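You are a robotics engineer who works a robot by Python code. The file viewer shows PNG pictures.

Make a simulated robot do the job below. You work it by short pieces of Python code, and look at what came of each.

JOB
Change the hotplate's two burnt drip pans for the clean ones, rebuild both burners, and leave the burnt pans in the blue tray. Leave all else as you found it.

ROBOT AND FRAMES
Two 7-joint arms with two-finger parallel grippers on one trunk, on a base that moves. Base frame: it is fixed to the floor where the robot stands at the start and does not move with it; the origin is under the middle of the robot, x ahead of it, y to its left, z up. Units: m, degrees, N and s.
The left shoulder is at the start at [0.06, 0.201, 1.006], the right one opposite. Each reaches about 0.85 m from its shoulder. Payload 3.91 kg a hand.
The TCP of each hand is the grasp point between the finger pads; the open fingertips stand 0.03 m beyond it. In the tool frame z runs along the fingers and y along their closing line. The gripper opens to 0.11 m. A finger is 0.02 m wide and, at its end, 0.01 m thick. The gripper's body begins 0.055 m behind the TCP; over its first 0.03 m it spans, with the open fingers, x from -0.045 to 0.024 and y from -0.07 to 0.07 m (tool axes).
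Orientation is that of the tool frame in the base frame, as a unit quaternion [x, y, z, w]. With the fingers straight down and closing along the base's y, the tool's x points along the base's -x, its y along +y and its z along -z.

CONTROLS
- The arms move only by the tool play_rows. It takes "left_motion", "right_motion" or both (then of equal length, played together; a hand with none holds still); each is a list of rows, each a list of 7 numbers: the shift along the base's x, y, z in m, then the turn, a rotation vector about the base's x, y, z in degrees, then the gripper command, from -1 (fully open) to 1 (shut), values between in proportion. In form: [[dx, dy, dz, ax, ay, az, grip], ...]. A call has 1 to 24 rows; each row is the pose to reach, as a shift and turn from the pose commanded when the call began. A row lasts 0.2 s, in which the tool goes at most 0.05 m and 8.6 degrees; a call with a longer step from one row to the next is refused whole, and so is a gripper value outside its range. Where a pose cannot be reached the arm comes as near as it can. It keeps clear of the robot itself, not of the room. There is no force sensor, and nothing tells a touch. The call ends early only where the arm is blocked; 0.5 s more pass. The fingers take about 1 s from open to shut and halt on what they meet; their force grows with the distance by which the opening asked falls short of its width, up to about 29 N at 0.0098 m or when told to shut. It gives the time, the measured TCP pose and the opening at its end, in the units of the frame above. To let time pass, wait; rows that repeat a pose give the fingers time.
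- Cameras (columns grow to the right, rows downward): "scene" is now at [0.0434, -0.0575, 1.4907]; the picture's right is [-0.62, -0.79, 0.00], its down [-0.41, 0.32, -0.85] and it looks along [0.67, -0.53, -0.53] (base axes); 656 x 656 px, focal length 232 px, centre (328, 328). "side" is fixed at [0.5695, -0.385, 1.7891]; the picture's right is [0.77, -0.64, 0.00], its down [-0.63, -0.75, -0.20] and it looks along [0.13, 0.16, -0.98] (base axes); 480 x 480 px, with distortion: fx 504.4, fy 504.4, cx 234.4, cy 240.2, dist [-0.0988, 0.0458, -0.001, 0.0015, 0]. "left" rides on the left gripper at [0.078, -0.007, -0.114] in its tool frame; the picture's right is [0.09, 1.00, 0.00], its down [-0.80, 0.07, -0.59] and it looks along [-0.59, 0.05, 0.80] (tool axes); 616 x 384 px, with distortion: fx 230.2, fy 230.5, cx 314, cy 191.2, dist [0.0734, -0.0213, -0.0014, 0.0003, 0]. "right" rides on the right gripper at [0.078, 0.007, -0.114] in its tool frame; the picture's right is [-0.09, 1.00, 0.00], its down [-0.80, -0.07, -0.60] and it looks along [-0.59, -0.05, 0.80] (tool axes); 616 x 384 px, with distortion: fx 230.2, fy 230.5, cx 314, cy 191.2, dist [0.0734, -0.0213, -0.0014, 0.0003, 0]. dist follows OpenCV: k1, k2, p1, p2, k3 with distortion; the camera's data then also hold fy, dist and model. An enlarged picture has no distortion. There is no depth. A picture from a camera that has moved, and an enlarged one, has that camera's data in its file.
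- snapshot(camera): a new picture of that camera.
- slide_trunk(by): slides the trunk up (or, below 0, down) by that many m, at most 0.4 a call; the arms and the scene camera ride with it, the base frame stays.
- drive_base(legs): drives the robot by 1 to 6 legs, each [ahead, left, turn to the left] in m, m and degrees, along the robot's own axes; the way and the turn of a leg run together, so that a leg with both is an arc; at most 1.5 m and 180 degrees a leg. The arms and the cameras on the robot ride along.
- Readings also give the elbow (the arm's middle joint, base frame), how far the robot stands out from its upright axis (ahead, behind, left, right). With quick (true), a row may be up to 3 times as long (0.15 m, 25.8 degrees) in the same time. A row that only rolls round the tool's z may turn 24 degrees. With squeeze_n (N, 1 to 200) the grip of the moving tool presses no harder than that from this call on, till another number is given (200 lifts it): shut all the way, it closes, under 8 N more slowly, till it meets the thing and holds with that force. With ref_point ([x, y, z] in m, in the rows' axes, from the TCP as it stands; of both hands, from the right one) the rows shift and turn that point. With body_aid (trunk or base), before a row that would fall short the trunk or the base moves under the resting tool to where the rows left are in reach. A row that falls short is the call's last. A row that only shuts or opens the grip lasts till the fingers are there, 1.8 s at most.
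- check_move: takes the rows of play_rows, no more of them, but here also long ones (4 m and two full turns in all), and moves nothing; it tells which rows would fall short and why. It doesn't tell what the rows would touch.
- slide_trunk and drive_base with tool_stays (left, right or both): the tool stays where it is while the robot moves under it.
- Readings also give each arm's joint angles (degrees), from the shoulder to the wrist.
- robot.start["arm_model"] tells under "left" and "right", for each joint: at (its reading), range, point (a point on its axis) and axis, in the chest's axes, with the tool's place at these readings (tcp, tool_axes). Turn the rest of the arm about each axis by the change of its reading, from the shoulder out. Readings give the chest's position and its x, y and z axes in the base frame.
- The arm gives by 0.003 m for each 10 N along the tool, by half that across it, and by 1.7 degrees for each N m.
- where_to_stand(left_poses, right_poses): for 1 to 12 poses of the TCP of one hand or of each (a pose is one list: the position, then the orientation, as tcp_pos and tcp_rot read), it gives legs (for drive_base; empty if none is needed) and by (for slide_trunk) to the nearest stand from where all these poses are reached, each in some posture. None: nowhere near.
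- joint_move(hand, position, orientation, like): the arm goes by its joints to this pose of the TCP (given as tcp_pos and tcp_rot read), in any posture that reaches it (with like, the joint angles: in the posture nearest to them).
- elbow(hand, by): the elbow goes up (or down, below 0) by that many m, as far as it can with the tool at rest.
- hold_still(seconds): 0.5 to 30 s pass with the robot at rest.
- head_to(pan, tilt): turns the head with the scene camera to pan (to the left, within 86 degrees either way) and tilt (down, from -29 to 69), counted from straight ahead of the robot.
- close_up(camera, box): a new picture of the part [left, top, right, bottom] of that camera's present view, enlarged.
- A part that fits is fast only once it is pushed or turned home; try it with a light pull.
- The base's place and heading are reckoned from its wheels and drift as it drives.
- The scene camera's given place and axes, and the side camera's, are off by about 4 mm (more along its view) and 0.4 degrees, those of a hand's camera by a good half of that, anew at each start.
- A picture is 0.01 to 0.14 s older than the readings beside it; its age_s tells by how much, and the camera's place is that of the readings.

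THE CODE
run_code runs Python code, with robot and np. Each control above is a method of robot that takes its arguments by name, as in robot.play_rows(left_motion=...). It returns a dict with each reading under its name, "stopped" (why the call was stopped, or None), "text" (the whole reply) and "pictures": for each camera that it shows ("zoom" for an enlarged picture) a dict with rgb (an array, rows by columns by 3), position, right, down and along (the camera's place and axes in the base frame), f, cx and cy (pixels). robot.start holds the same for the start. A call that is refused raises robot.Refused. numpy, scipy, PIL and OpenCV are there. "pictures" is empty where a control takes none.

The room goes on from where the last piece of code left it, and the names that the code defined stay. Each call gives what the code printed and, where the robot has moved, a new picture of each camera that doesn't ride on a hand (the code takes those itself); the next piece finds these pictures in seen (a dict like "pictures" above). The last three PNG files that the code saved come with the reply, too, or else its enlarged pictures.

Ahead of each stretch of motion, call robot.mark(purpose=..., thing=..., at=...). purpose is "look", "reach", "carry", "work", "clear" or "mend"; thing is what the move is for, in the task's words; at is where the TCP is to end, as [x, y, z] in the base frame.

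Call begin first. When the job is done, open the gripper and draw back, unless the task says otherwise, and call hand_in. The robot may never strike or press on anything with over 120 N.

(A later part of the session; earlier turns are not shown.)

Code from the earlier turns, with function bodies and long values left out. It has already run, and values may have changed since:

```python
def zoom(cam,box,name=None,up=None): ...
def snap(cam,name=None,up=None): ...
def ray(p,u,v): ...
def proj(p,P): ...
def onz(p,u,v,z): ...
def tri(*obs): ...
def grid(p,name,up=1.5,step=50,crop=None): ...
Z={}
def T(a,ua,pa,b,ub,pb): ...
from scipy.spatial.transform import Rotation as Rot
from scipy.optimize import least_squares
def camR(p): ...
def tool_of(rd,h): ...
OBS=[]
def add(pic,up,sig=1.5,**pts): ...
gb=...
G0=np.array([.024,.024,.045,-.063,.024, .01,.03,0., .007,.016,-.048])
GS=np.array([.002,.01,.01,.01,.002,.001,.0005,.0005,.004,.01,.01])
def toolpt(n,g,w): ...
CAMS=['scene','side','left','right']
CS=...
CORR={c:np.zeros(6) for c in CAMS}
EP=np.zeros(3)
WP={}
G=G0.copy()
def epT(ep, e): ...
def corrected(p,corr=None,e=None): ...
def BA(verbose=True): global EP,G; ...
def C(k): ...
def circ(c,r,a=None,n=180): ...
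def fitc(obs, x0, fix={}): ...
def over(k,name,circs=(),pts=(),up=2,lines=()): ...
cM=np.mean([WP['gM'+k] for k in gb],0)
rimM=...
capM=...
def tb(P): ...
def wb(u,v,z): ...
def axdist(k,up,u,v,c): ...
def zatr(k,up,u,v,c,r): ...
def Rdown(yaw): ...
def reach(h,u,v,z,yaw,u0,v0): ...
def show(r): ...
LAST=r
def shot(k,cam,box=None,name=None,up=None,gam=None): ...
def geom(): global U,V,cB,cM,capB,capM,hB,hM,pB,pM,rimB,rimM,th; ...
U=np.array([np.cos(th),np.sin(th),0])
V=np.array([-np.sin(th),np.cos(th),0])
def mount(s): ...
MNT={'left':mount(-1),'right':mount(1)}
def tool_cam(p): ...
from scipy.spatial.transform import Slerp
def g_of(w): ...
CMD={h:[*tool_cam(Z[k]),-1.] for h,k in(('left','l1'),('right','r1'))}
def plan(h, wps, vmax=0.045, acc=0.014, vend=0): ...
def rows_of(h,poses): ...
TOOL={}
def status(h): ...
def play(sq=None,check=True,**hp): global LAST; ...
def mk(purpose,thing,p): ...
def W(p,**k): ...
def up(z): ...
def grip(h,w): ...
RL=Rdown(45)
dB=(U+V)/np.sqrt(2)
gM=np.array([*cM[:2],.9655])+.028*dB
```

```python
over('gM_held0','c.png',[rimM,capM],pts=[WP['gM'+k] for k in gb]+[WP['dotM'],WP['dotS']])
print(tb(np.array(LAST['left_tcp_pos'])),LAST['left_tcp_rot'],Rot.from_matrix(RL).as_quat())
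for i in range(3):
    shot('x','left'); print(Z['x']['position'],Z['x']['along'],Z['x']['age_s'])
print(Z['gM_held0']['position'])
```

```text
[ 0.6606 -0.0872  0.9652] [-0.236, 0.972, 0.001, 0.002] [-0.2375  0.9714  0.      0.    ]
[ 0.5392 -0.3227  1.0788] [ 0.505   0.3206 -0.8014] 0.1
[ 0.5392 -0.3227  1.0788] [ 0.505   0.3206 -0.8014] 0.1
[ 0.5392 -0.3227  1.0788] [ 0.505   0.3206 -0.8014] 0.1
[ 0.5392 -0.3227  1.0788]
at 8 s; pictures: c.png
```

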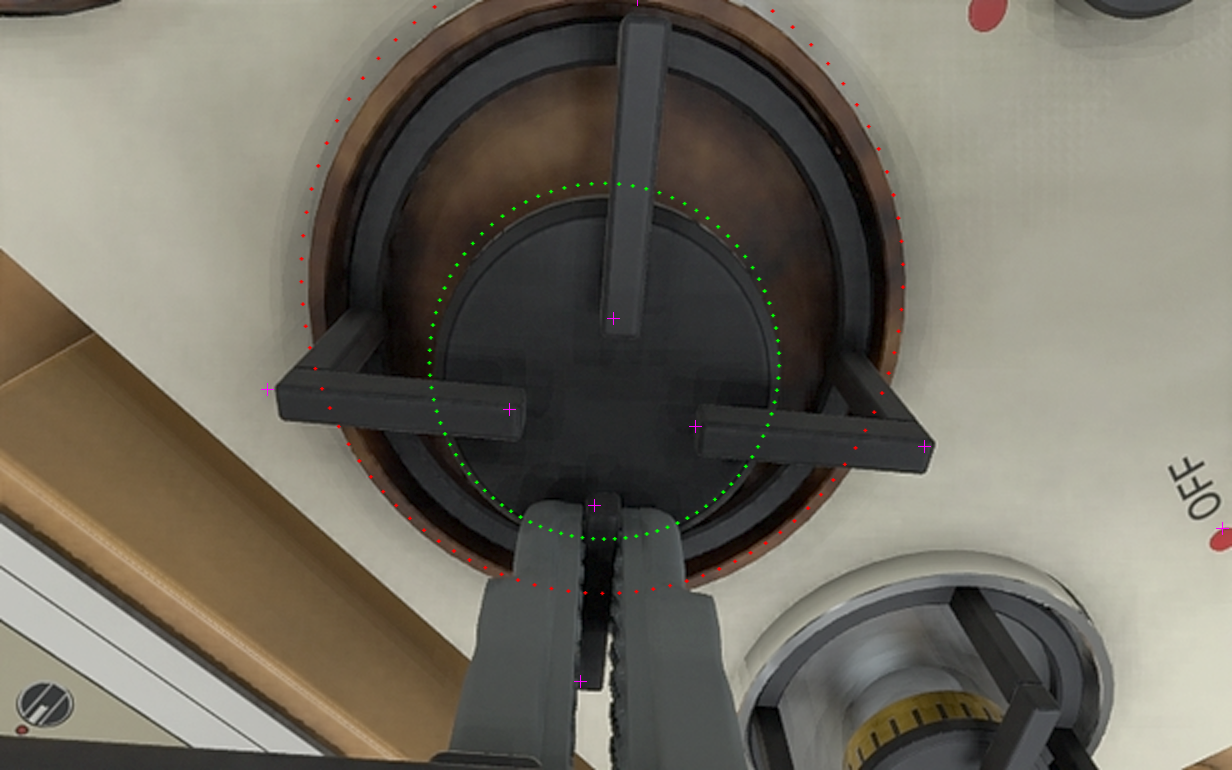

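```python
def avgpose(L):
    return np.mean([a for a,b in L],0),Rot.from_matrix(np.array([b for a,b in L])).mean().as_matrix()
STOP={}   # (hand,stop) -> nominal tool pose
DEL={}
STOP[('left',0)]=avgpose([tool_cam(Z['l_a']),tool_of(robot.start,'left')[:2]])
STOP[('right',0)]=avgpose([tool_cam(Z['r_a']),tool_of(robot.start,'right')[:2]])
q=lambda v:Rot.from_quat(v).as_matrix()
STOP[('left',1)]=avgpose([tool_cam(Z['l1']),(np.array([.5898,-.2323,1.0393]),q([.153,.988,.001,-.001])),(np.array([.5904,-.2338,1.0394]),q([.153,.988,.002,-.002]))])
STOP[('right',1)]=avgpose([tool_cam(Z['r1']),(np.array([.3453,-.5461,1.0494]),q([.154,.988,.001,0])),(np.array([.3457,-.5453,1.049]),q([.154,.988,.002,-.001]))])
STOP[('left',2)]=avgpose([tool_cam(Z['l2']),Z['l2']['tools']['left'][:2]])
STOP[('left',3)]=avgpose([tool_cam(Z['gM_held0']),Z['gM_held0']['tools']['left'][:2]])
for k,p in Z.items(): p['stop']=0 if p['ep']==0 else 2 if k=='l2' else 3 if k in('gM_held0','x','now_left') else 1
def dpose(T,d): return T[0]+d[:3],Rot.from_rotvec(d[3:]).as_matrix()@T[1]
def corrected(p,corr=None,e=None,D=None):
    corr=CORR if corr is None else corr; e=EP if e is None else e; D=DEL if D is None else D
    cam=p['cam']; c=corr[cam]; d=D.get((cam,p.get('stop')),np.zeros(6))
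    if cam in MNT:
        t,R=dpose(p['cmd'] if 'cmd' in p else STOP[(cam,p['stop'])],d); t=t+R@MNT[cam][0]; R=R@MNT[cam][1]
    else:
        if '_R' not in p: p['_R']=camR(p)
        t,R=dpose((np.array(p['position']),p['_R']),d)
    t=t+R@c[:3]; R=R@Rot.from_rotvec(c[3:]).as_matrix()
    A,b=epT(0 if cam=='side' else p['ep'],e); R=A@R; t=A@t+b
    q=dict(p); q['position']=t; q['right'],q['down'],q['along']=R.T; return q
def BA(verbose=True):
    global EP,G
    names=sorted({o[1] for o in OBS if o[1][1]!='_'})
    names=[n for n in names if len({o[0] for o in OBS if o[1]==n})>1]
    ob=[o for o in OBS if o[1][1]=='_' or o[1] in names]
    for n in names:
        if n not in WP: WP[n]=tri(*[(corrected(Z[o[0]]),o[2],o[3]) for o in OBS if o[1]==n])[0]
    pics=sorted({o[0] for o in ob}); dk=sorted({(Z[k]['cam'],Z[k]['stop']) for k in pics if Z[k]['cam']!='side'})
    ng=len(G0); i0=27+ng; i1=i0+6*len(dk)
    x0=np.concatenate([CORR[c] for c in CAMS]+[EP,G]+[DEL.get(k,np.zeros(6)) for k in dk]+[WP[n] for n in names])
    byp={k:[o for o in ob if o[0]==k] for k in pics}; ob=[o for k in pics for o in byp[k]]
    def res(x):
        corr={c:x[6*i:6*i+6] for i,c in enumerate(CAMS)}; e=x[24:27]; g=x[27:i0]; D=dict(zip(dk,x[i0:i1].reshape(-1,6))); Wd=dict(zip(names,x[i1:].reshape(-1,3))); out=[]
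        for k in pics:
            p=Z[k]; Q=corrected(p,corr,e,D); Ps=[]; TT={}
            for _,n,u,v,s in byp[k]:
                if n[1]=='_':
                    h={'L':'left','R':'right'}[n[0]]
                    if h not in TT:
                        t,R=dpose(p['cmd'] if ('cmd' in p and p['cam']==h) else STOP[(h,p['stop'])],D.get((h,p['stop']),np.zeros(6))); A,b=epT(p['ep'],e); TT[h]=(A@t+b,A@R)
                    Ps.append(TT[h][0]+TT[h][1]@toolpt(n[2:],g,p['tools'][h][2]))
                else: Ps.append(Wd[n])
            a=np.array([o[2:] for o in byp[k]]); out.append(((proj(Q,np.array(Ps))-a[:,:2])/a[:,2:]).ravel())
        for c in CAMS: out.append(corr[c]/CS[c])
        for k in dk: out.append(D[k]/np.array([.0005]*3+[np.radians(.09)]*3)/(1.4 if k[0]=='scene' else 1))
        out+=[e/[.02,.02,.03],(g-G0)/GS]
        return np.concatenate(out)
    r=least_squares(res,x0,x_scale=.001,loss='soft_l1',f_scale=2,max_nfev=12); x=r.x
    for i,c in enumerate(CAMS): CORR[c]=x[6*i:6*i+6].copy()
    EP=x[24:27].copy(); G=x[27:i0].copy(); DEL.update(dict(zip(dk,x[i0:i1].reshape(-1,6)))); WP.update(dict(zip(names,x[i1:].reshape(-1,3))))
    sd=np.sqrt(np.diag(np.linalg.inv(r.jac.T@r.jac))); f=r.fun[:2*len(ob)].reshape(-1,2); print('rms',np.sqrt((f**2).mean()))
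    for o,ff in zip(ob,f):
        if np.abs(ff).max()>2: print('  out',o[0],o[1],ff)
    if verbose:
        for i,c in enumerate(CAMS): print(c,CORR[c][:3]*1000,np.degrees(CORR[c][3:]),'sd',sd[6*i:6*i+3]*1000,np.degrees(sd[6*i+3:6*i+6]))
        print('EP',EP,'G',G)
        for k in dk: print(k,DEL[k][:3]*1000,np.degrees(DEL[k][3:]))
        for i,n in enumerate(names):
            if n[0] in 'dkp': print(n,WP[n],sd[i1+3*i:i1+3+3*i]*1000)
add('gM_held0',2,3,dotM=(988,11),dotS=(1223,539))
add('gM_held0',2,4,gMDi=(622,335),gMCo=(278,403),gMCi=(518,425),gMAi=(703,443),gMAo=(931,458),gMBo=(589,689))
import time; t0=time.time(); BA(); print(time.time()-t0); geom()
for s,c in((2,gM+up(.03)),(3,gM)):
    t,R=dpose(STOP[('left',s)],DEL[('left',s)]); print(s,(t-c)*1000,np.degrees(Rot.from_matrix(R@RL.T).as_rotvec()))
over('gM_held0','c.png',[rimM,capM],pts=[WP['gM'+k] for k in gb]+[WP['dotM'],WP['dotS']])
```

```text
rms 0.4076275236935986
  out l_a v2l [-2.9756  0.669 ]
scene [-0.7339  1.6922  2.7524] [-0.0936 -0.455  -0.2825] sd [0.98   1.2036 1.1474] [0.1271 0.1171 0.1049]
side [-0.7074  2.9707 -2.7542] [-0.0378 -0.2158  0.127 ] sd [1.838  1.64   1.3434] [0.1118 0.1365 0.0947]
left [1.8921 1.3122 1.4828] [0.0053 0.3213 0.0221] sd [0.1358 0.399  0.6666] [0.1036 0.0743 0.0519]
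right [-0.8512  0.8684  1.4155] [ 0.0518 -0.1368  0.0226] sd [0.1331 0.3975 0.6678] [0.1019 0.0726 0.0543]
EP [0.0014 0.     0.0003] G [ 0.0233  0.0252  0.0459 -0.0639  0.0233  0.0095  0.03    0.0008  0.0055  0.0161 -0.0483]
('left', 0) [ 0.008   0.2284 -0.0631] [-0.0069  0.0154 -0.0353]
('left', 1) [ 0.4439  0.2153 -0.0383] [-0.0087 -0.0267  0.0476]
('left', 2) [ 0.1034 -0.1753  0.0224] [-0.0094 -0.008  -0.0036]
('left', 3) [-0.3014 -0.5325  0.0958] [0.0049 0.0244 0.0081]
('right', 0) [-0.1128 -0.0215 -0.045 ] [-0.0244  0.0055  0.0182]
('right', 1) [-0.0499  0.3609  0.0097] [0.0315 0.0088 0.0165]
('scene', 0) [ 0.3429 -0.3093 -0.3185] [-0.0276  0.0134  0.0464]
('scene', 1) [-0.3452  0.1833  0.335 ] [0.0344 0.0086 0.0062]
dotB [ 0.4529 -0.4168  0.8944] [0.5361 0.4028 0.9542]
dotM [ 0.4999 -0.2692  0.8949] [0.4529 0.3802 0.9354]
dotS [ 0.5394 -0.1452  0.8938] [0.4873 0.5828 1.2476]
kBf [ 0.4454 -0.4144  0.9235] [0.5083 0.3757 0.8355]
kBn [ 0.4308 -0.4098  0.9234] [0.5064 0.3772 0.8323]
kMf [ 0.4925 -0.2669  0.9234] [0.4648 0.3814 0.8129]
kMn [ 0.4778 -0.262   0.9235] [0.4683 0.3852 0.815 ]
kSf [ 0.5322 -0.143   0.9233] [0.4832 0.446  0.896 ]
kSn [ 0.5176 -0.1383  0.9235] [0.5184 0.4549 0.9124]
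pbh [ 0.7189 -0.5768  0.8427] [1.0279 0.8987 1.5644]
pmh [0.6569 0.0032 0.8424] [0.8537 0.837  1.4317]
10.433966159820557
cB [ 0.5329 -0.4423  0.9464] [ 0.6414 -0.2613  0.9464]
cM [ 0.5799 -0.2947  0.9467] [ 0.6417 -0.1064  0.9467]
rimB [ 0.533  -0.4419  0.9033  0.066 ] [ 0.6413 -0.2609  0.9033]
rimM [ 0.5798 -0.2949  0.9028  0.058 ] [ 0.6417 -0.1066  0.9028]
capB [ 0.533  -0.4423  0.9292  0.0357] [ 0.6414 -0.2612  0.9292]
capM [ 0.5798 -0.2945  0.9289  0.03  ] [ 0.6416 -0.1062  0.9289]
pB [ 0.7192 -0.5772  0.8534  0.0658] [ 0.8597 -0.3338  0.8534]
pM [0.6567 0.0033 0.8534 0.0577] [0.6253 0.2009 0.8534]
2 [ 0.2495  0.8083 -0.173 ] [ 0.0493  0.1972 -0.155 ]
3 [-0.7093  0.4976 -0.226 ] [ 0.1573 -0.183  -0.1365]
at 8 s; pictures: c.png
```

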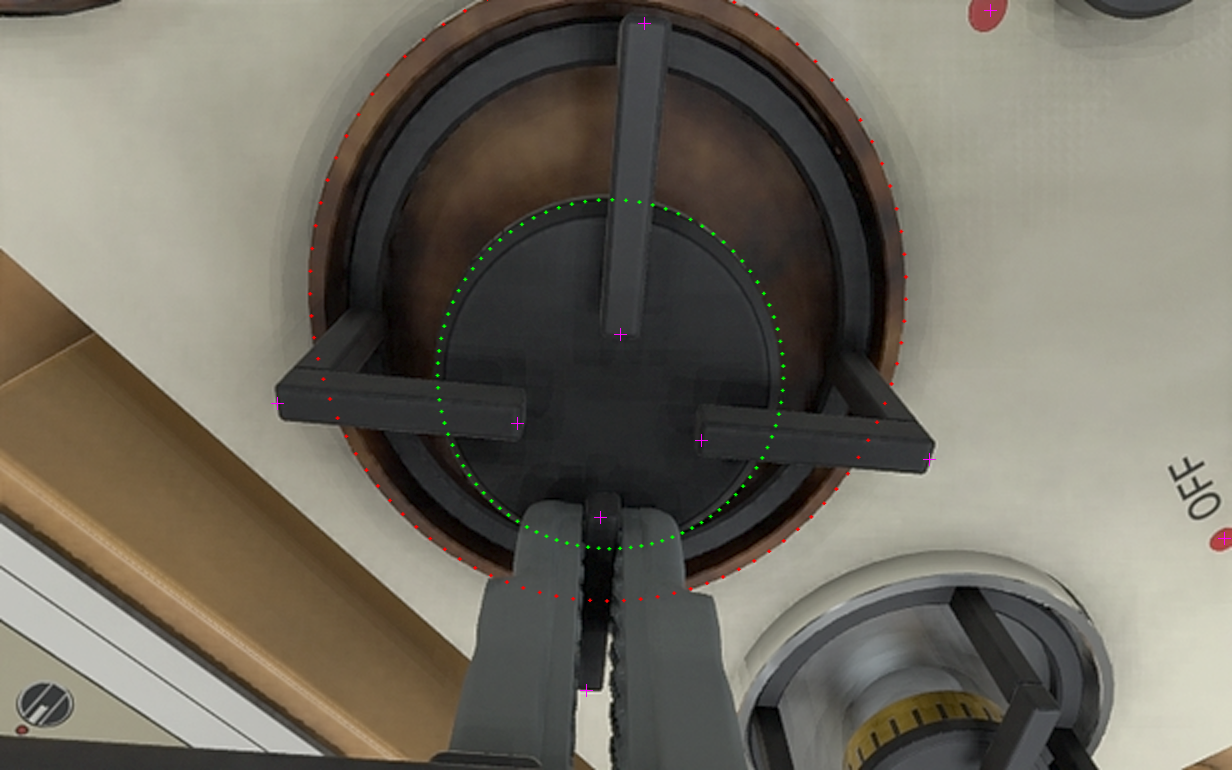

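```python
_shot=shot
def shot(k,cam,box=None,name=None,up=None,gam=None):
    r=_shot(k,cam,box,name,up,gam); p=Z[k]; p['stop']=LAST['time']
    if cam in MNT: p['cmd']=avgpose([tool_cam(p),p['tools'][cam][:2],CMD[cam][:2]])
    return r
LOG={'left':[],'right':[]}
def status(h):
    shot('now_'+h,h); p=Z['now_'+h]; t,R=avgpose([tool_cam(p),p['tools'][h][:2]]); TOOL[h]=(t,R)
    e=(tb(t)-tb(CMD[h][0]))*1000; er=tb(np.degrees(Rot.from_matrix(R@CMD[h][1].T).as_rotvec())); LOG[h].append(np.r_[e,er])
    print(h,'t',LAST['time'],'tb',tb(t),'err mm',e.round(1),'rot',er.round(2),'w',LAST[h+'_grip_width'],'q',LAST[h+'_joint angles'],'chest z',LAST['chest position'][2])
sgM=wb(.62,.45,.9655-.0528)+.028*dB
mk('carry','middle burner grate',sgM)
play(left=plan('left',[W(gM+up(.02),v=.015,r=0),W(gM+up(.09),r=.03,r2=.04),W(np.r_[sgM[:2],gM[2]+.07],r=.09,r2=.07),W(sgM+up(.012),r=0),W(sgM,v=.006)]))
shot('l4','left',[170,0,460,215],'a.png',gam=.65)
shot('t','side',[50,0,190,140],'b.png',gam=.8)
```

```text
rows 22
left t 13.7 tb [0.6385 0.4702 0.9131] err mm [-1.3  0.4  0.4] rot [ 0.01 -0.12 -0.2 ] w 0.0056 q [8.8, 28.6, -29.6, 83.4, -3.1, 59.6, 12.2] chest z 1.0052
at 14 s; pictures: scene, side, a.png, b.png
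```

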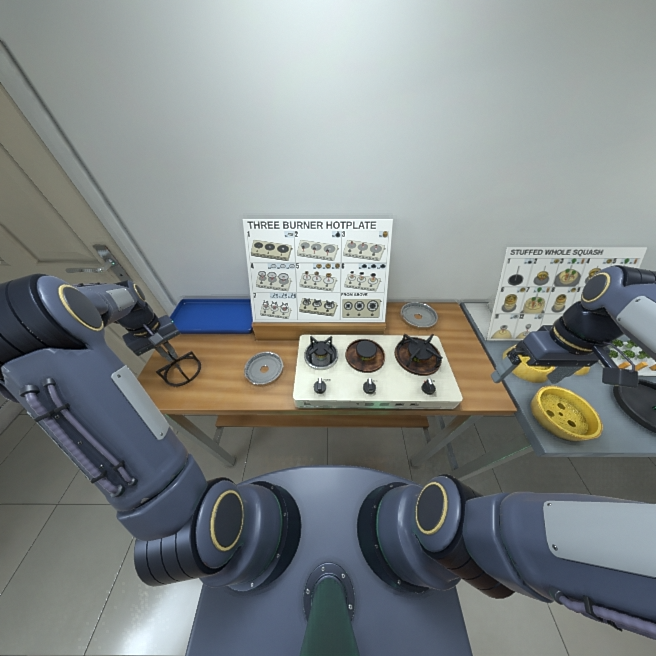

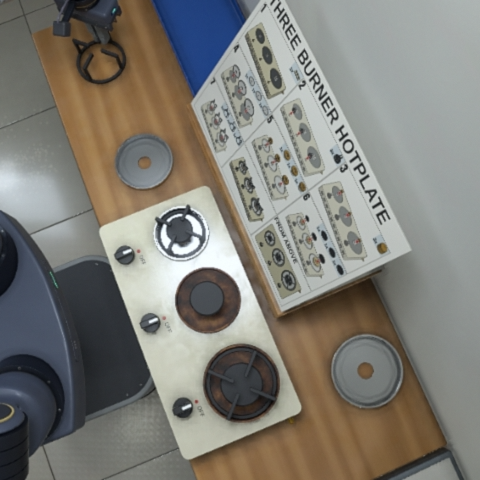

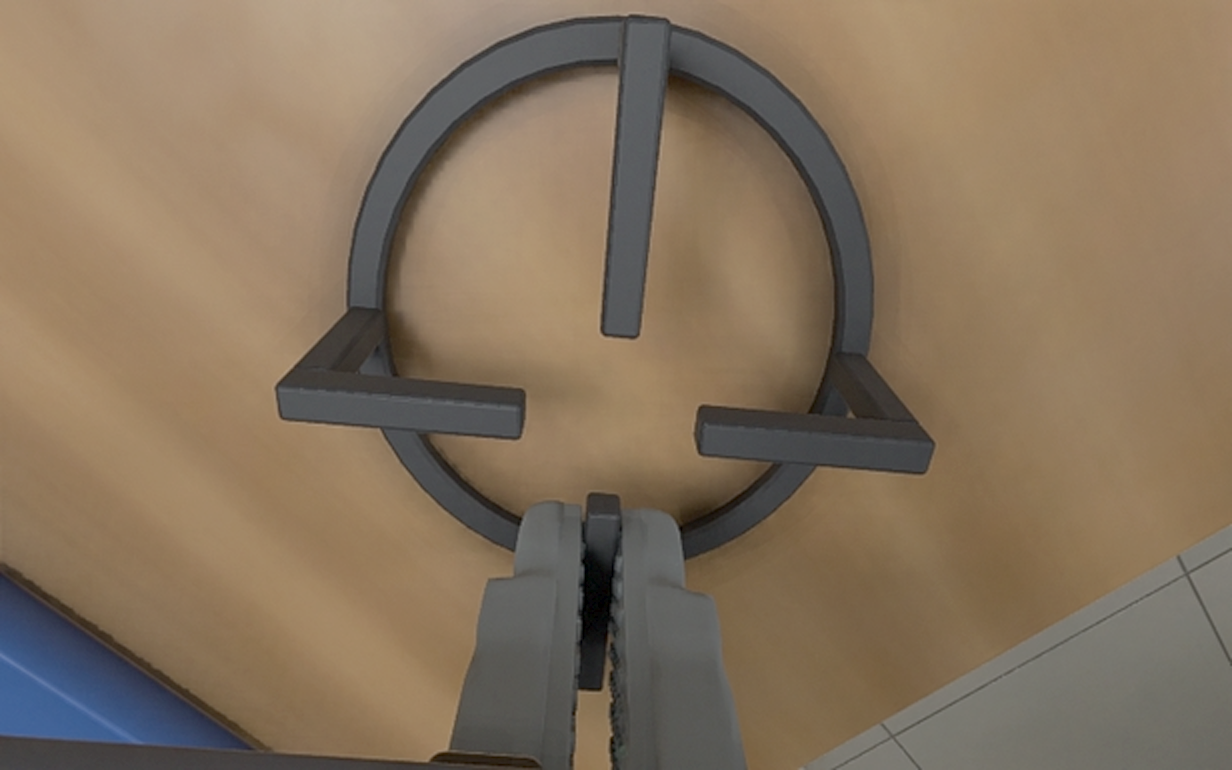

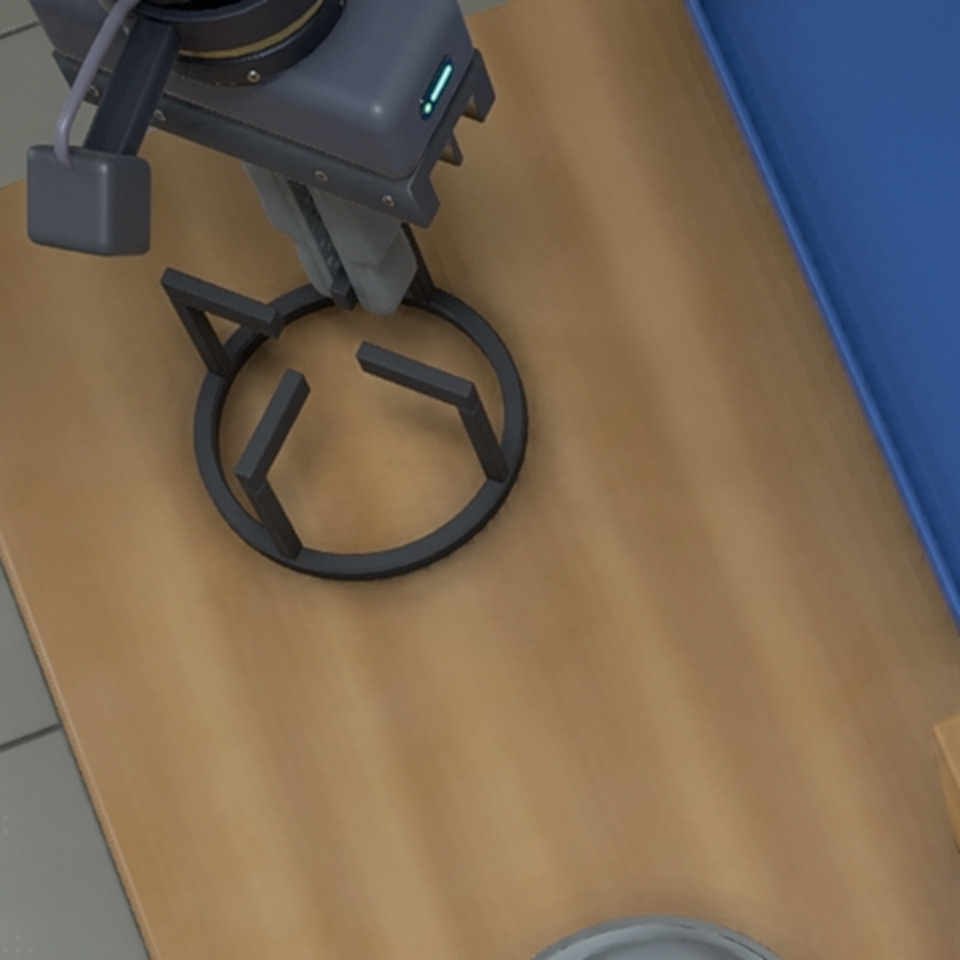

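```python
shot('t','scene',[240,215,395,330],'a.png',gam=.9)
shot('sc_tray','scene',[160,280,270,350],'b.png',gam=.8)
mk('clear','middle burner grate',sgM)
play(left=grip('left',.032),check=False)
shot('l5','left',[170,0,460,215],'c.png',gam=.65)
```

```text
rows 1
left t 14.6 tb [0.6384 0.4707 0.9129] err mm [-1.4  0.9  0.2] rot [ 0.01 -0.1  -0.19] w 0.0325 q [8.9, 28.7, -29.6, 83.3, -3.1, 59.6, 12.2] chest z 1.0052
at 15 s; pictures: scene, side, a.png, b.png, c.png
```

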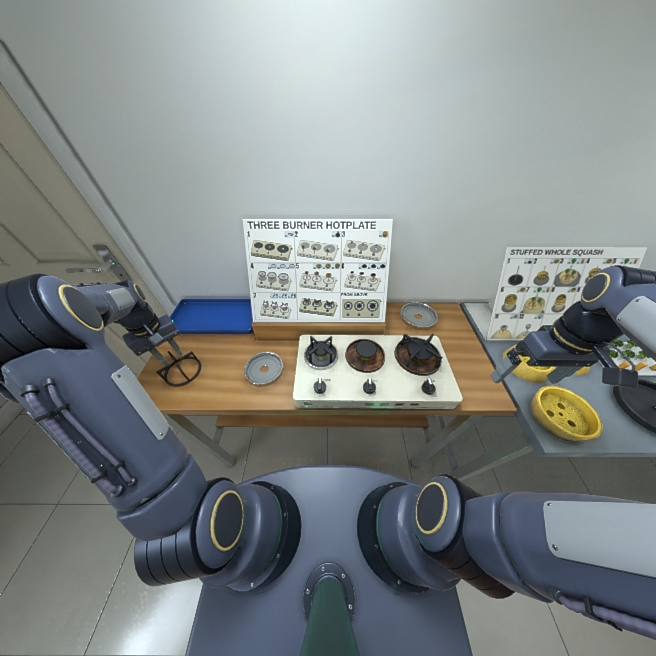

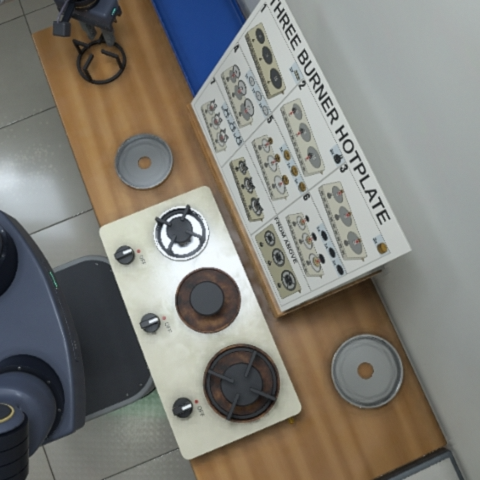

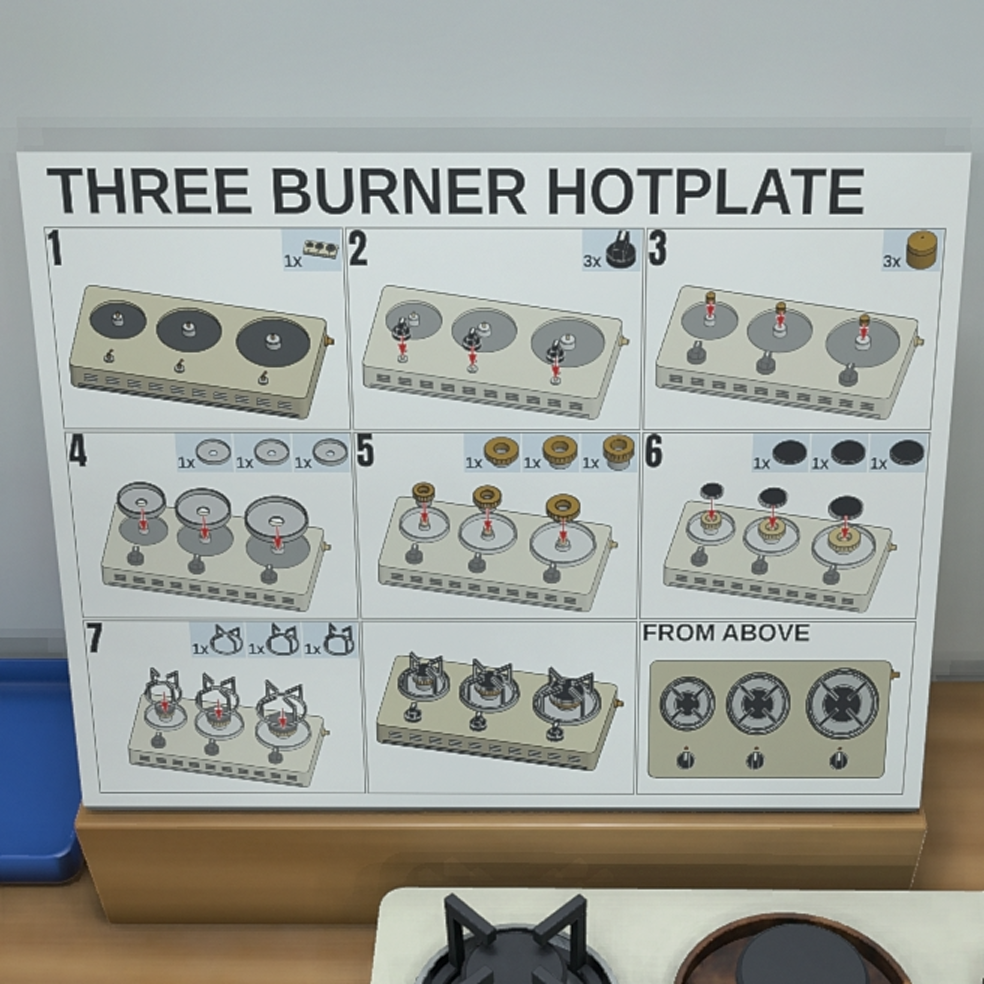

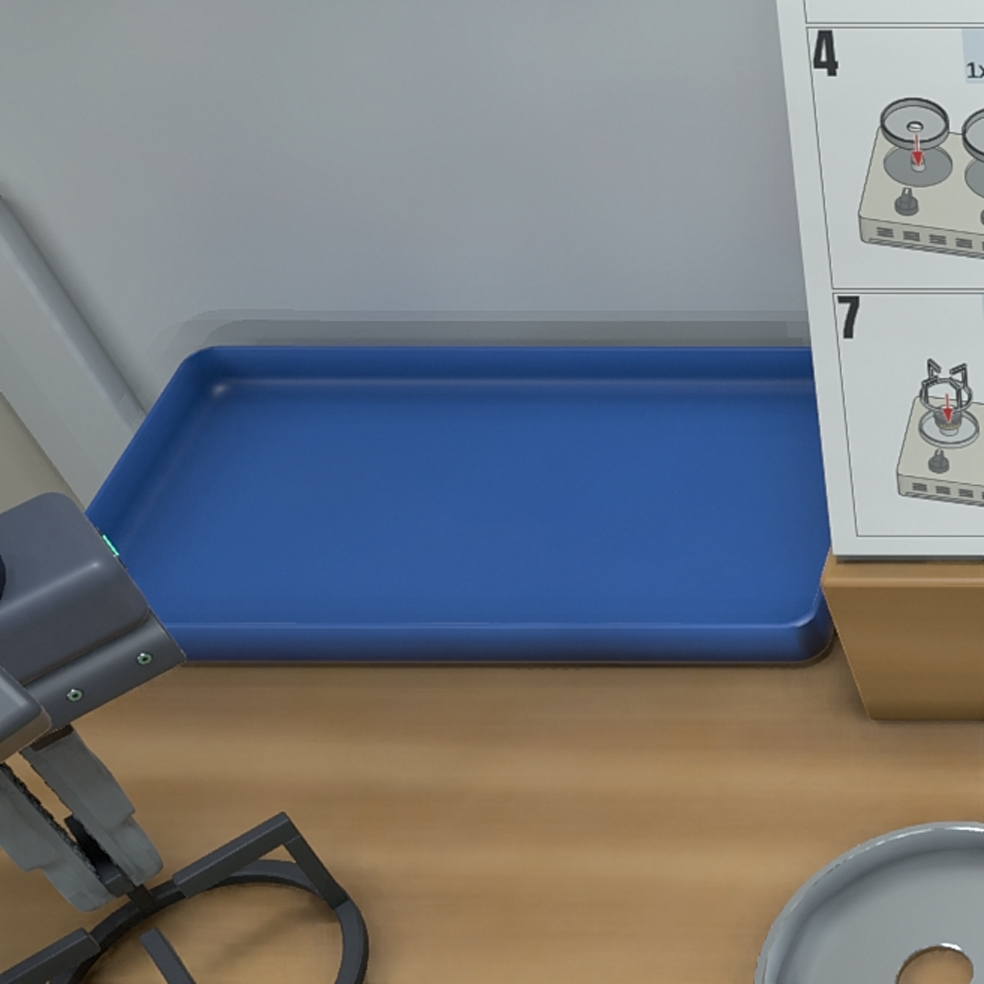

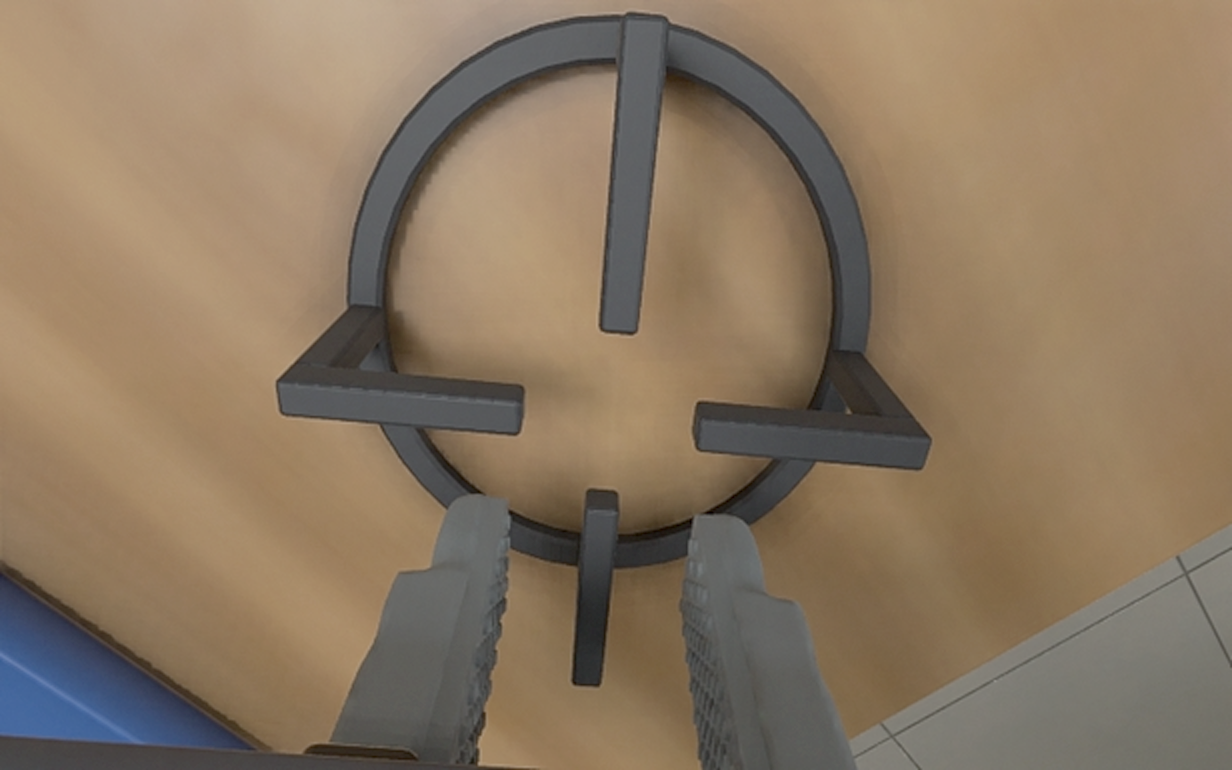

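```python
kM=np.array([*capM[:2],.955])
mk('reach','middle burner cap',kM)
play(left=plan('left',[W(sgM+up(.02),r=0),W(np.r_[sgM[:2],1.015],r=.07,r2=.09),W(np.r_[kM[:2],1.015],r=.06,r2=.03,g=g_of(.08)),W(kM+up(.02))]))
shot('l6','left',[200,40,430,215],'a.png',gam=.65)
over('l6','b.png',[rimM,capM,[*capM[:2],capM[2]-.0037,capM[3]]])
```

```text
rows 19
left t 19.3 tb [ 0.6412 -0.1056  0.9762] err mm [-0.4  0.7  1.2] rot [-0.13 -0.08 -0.17] w 0.0796 q [-49.5, 49.5, -14.0, 72.3, -5.0, 71.8, 86.1] chest z 1.0057
at 19 s; pictures: scene, side, a.png, b.png
```

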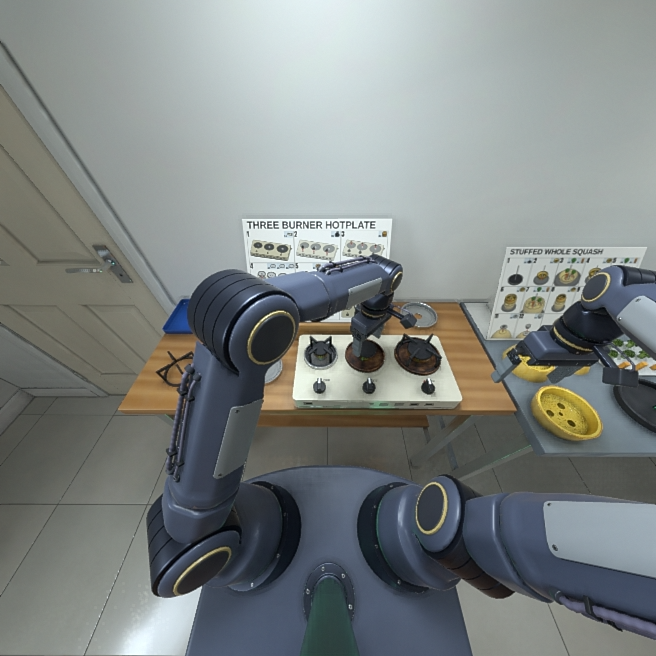

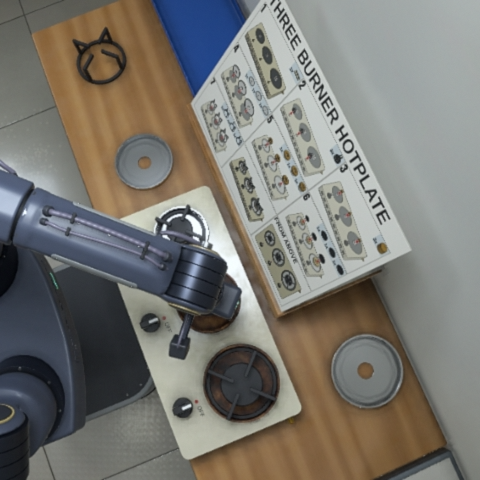

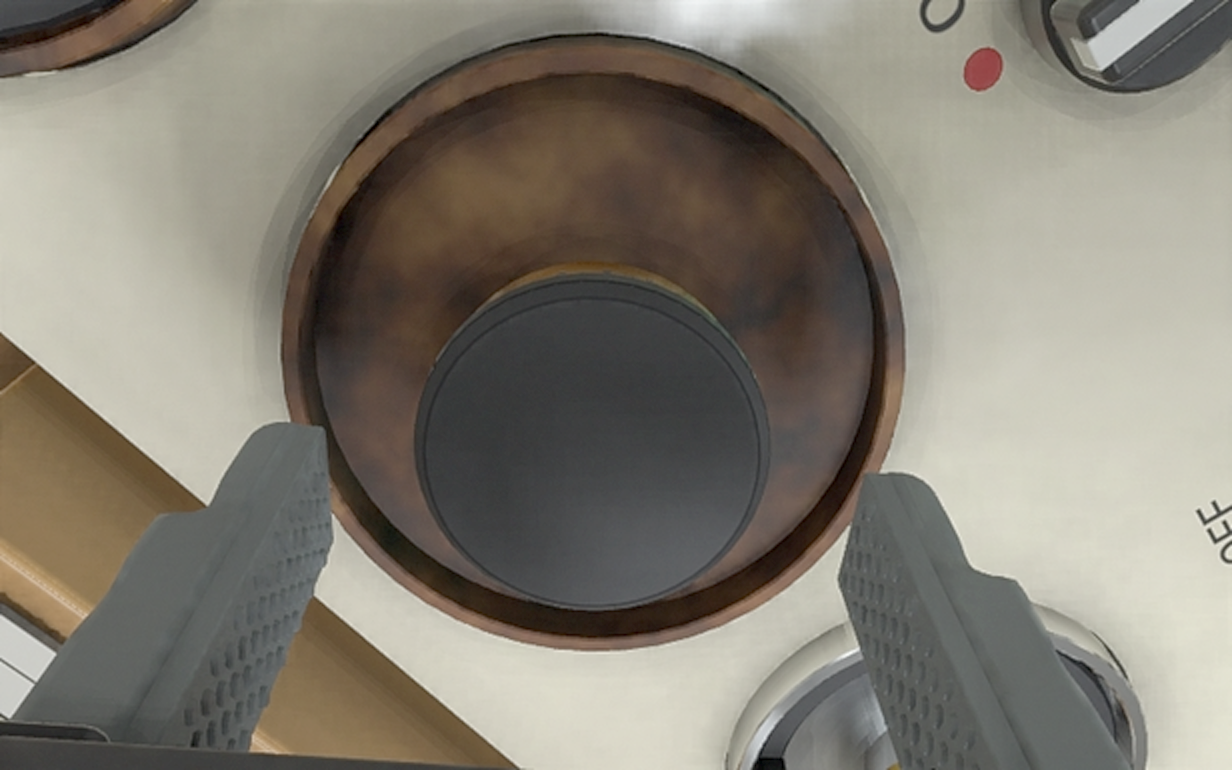

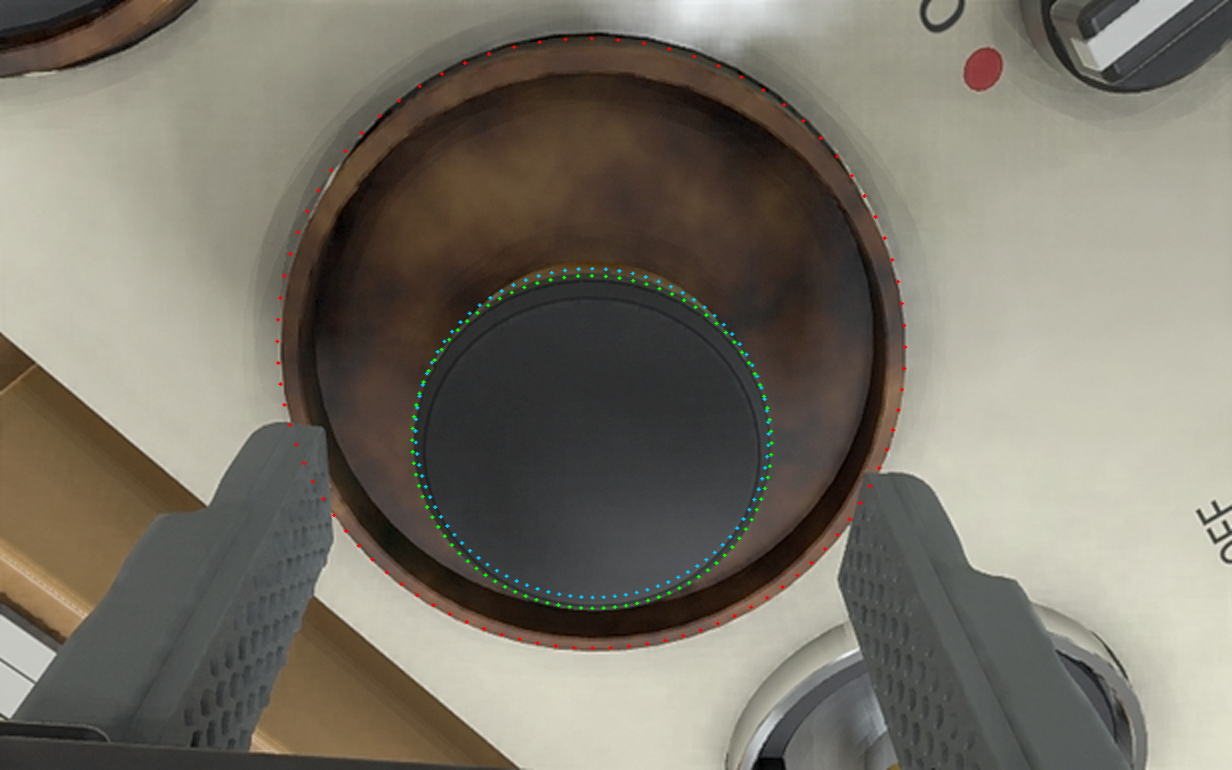

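```python
kM=np.array([*capM[:2],.9525])
play(left=plan('left',[W(kM,v=.012)])+[(kM,RL,1.)],sq=15)
shot('kM_held0','left',[200,40,430,215],'a.png',gam=.65)
shot('t','scene',[340,325,395,380],'b.png',gam=.65)
```

```text
rows 4
left t 21.8 tb [ 0.6401 -0.1059  0.9536] err mm [-1.5  0.3  1.1] rot [ 0.05  0.08 -0.21] w 0.0589 q [-49.0, 50.9, -14.0, 74.3, -5.0, 68.5, 86.1] chest z 1.0058
at 22 s; pictures: scene, side, a.png, b.png
```

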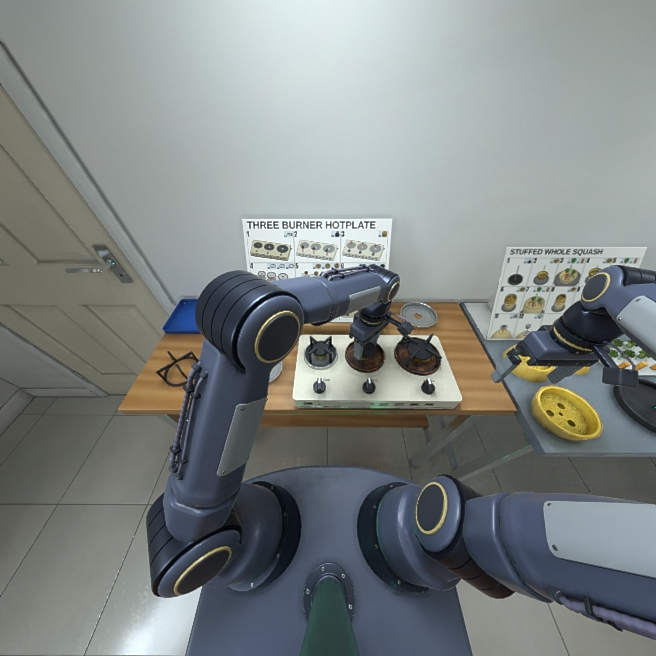

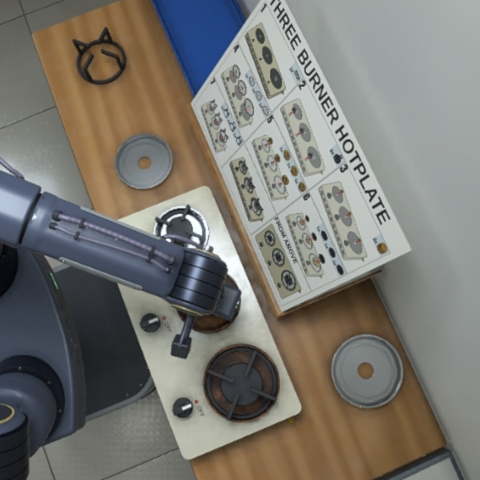

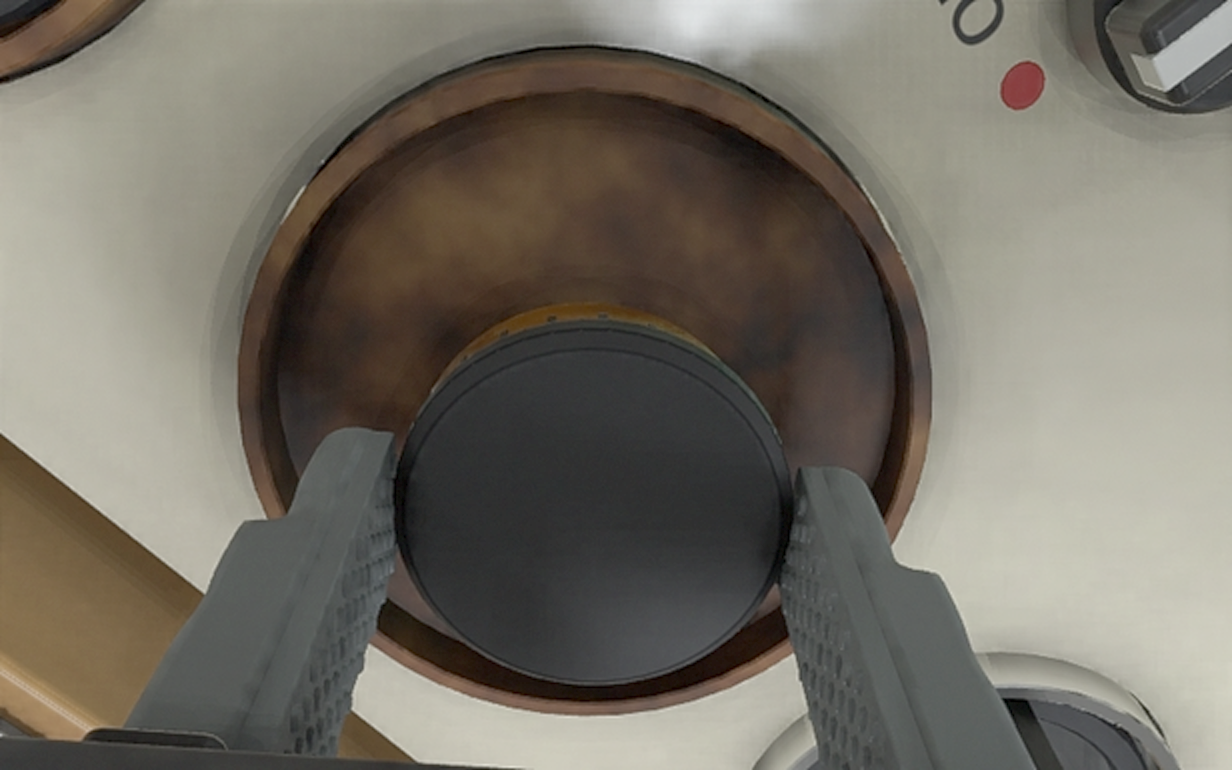

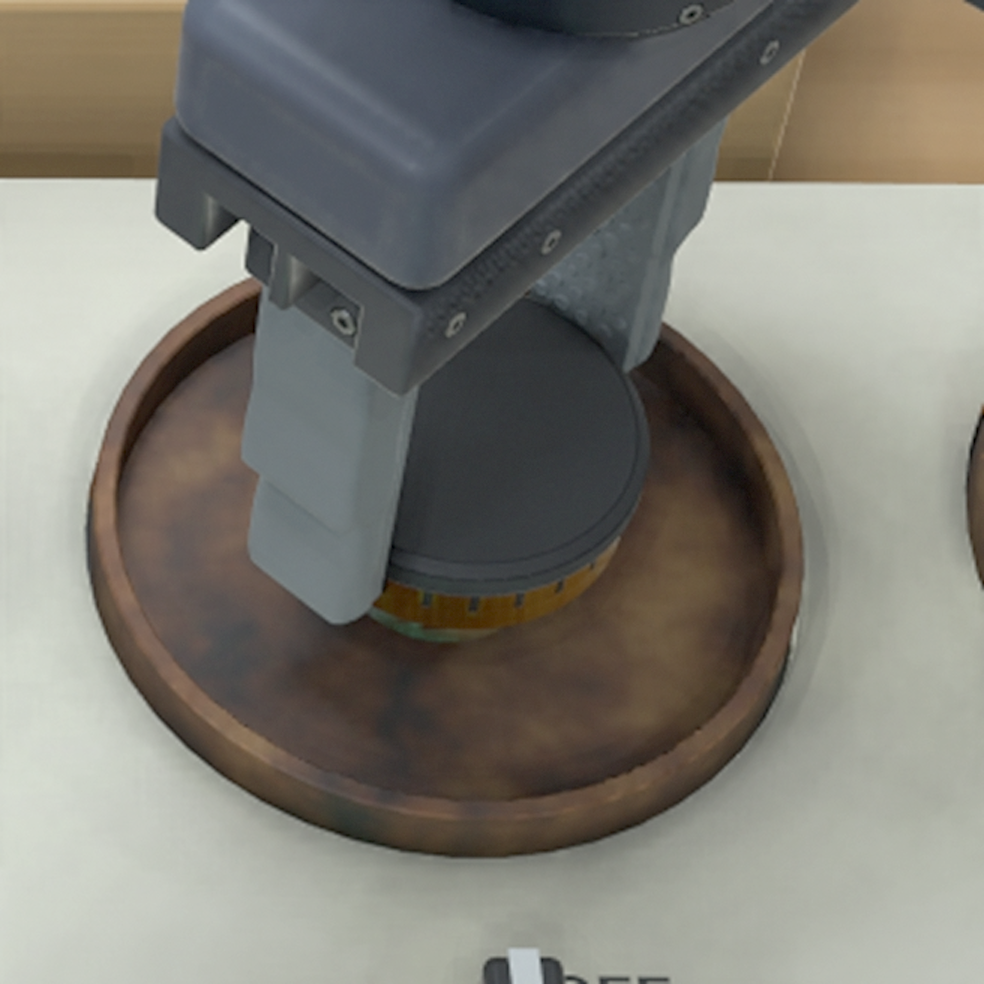

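```python
ZT=.8395
skM=wb(.63,.335,kM[2]-(.925-ZT)+.007)
mk('carry','middle burner cap',skM)
play(left=plan('left',[W(kM+up(.015),v=.012,r=0),W(np.r_[kM[:2],1.015],r=.025,r2=.04),W(np.r_[skM[:2],1.005],r=.09,r2=.08),W(skM+up(.012),r=0),W(skM,v=.006)]))
shot('l7','left',[200,40,430,215],'a.png',gam=.65)
shot('sd_hM','side',[168,260,248,340],'b.png',gam=.7)
shot('sc_hM','scene',[340,325,395,380],'c.png',gam=.7)
```

```text
rows 19
left t 26.6 tb [0.6289 0.3358 0.8746] err mm [-1.1  0.8  0.6] rot [ 0.08  0.12 -0.11] w 0.0589 q [-6.2, 27.5, -27.8, 102.1, -9.1, 47.2, 32.7] chest z 1.0046
at 27 s; pictures: scene, side, a.png, b.png, c.png
```

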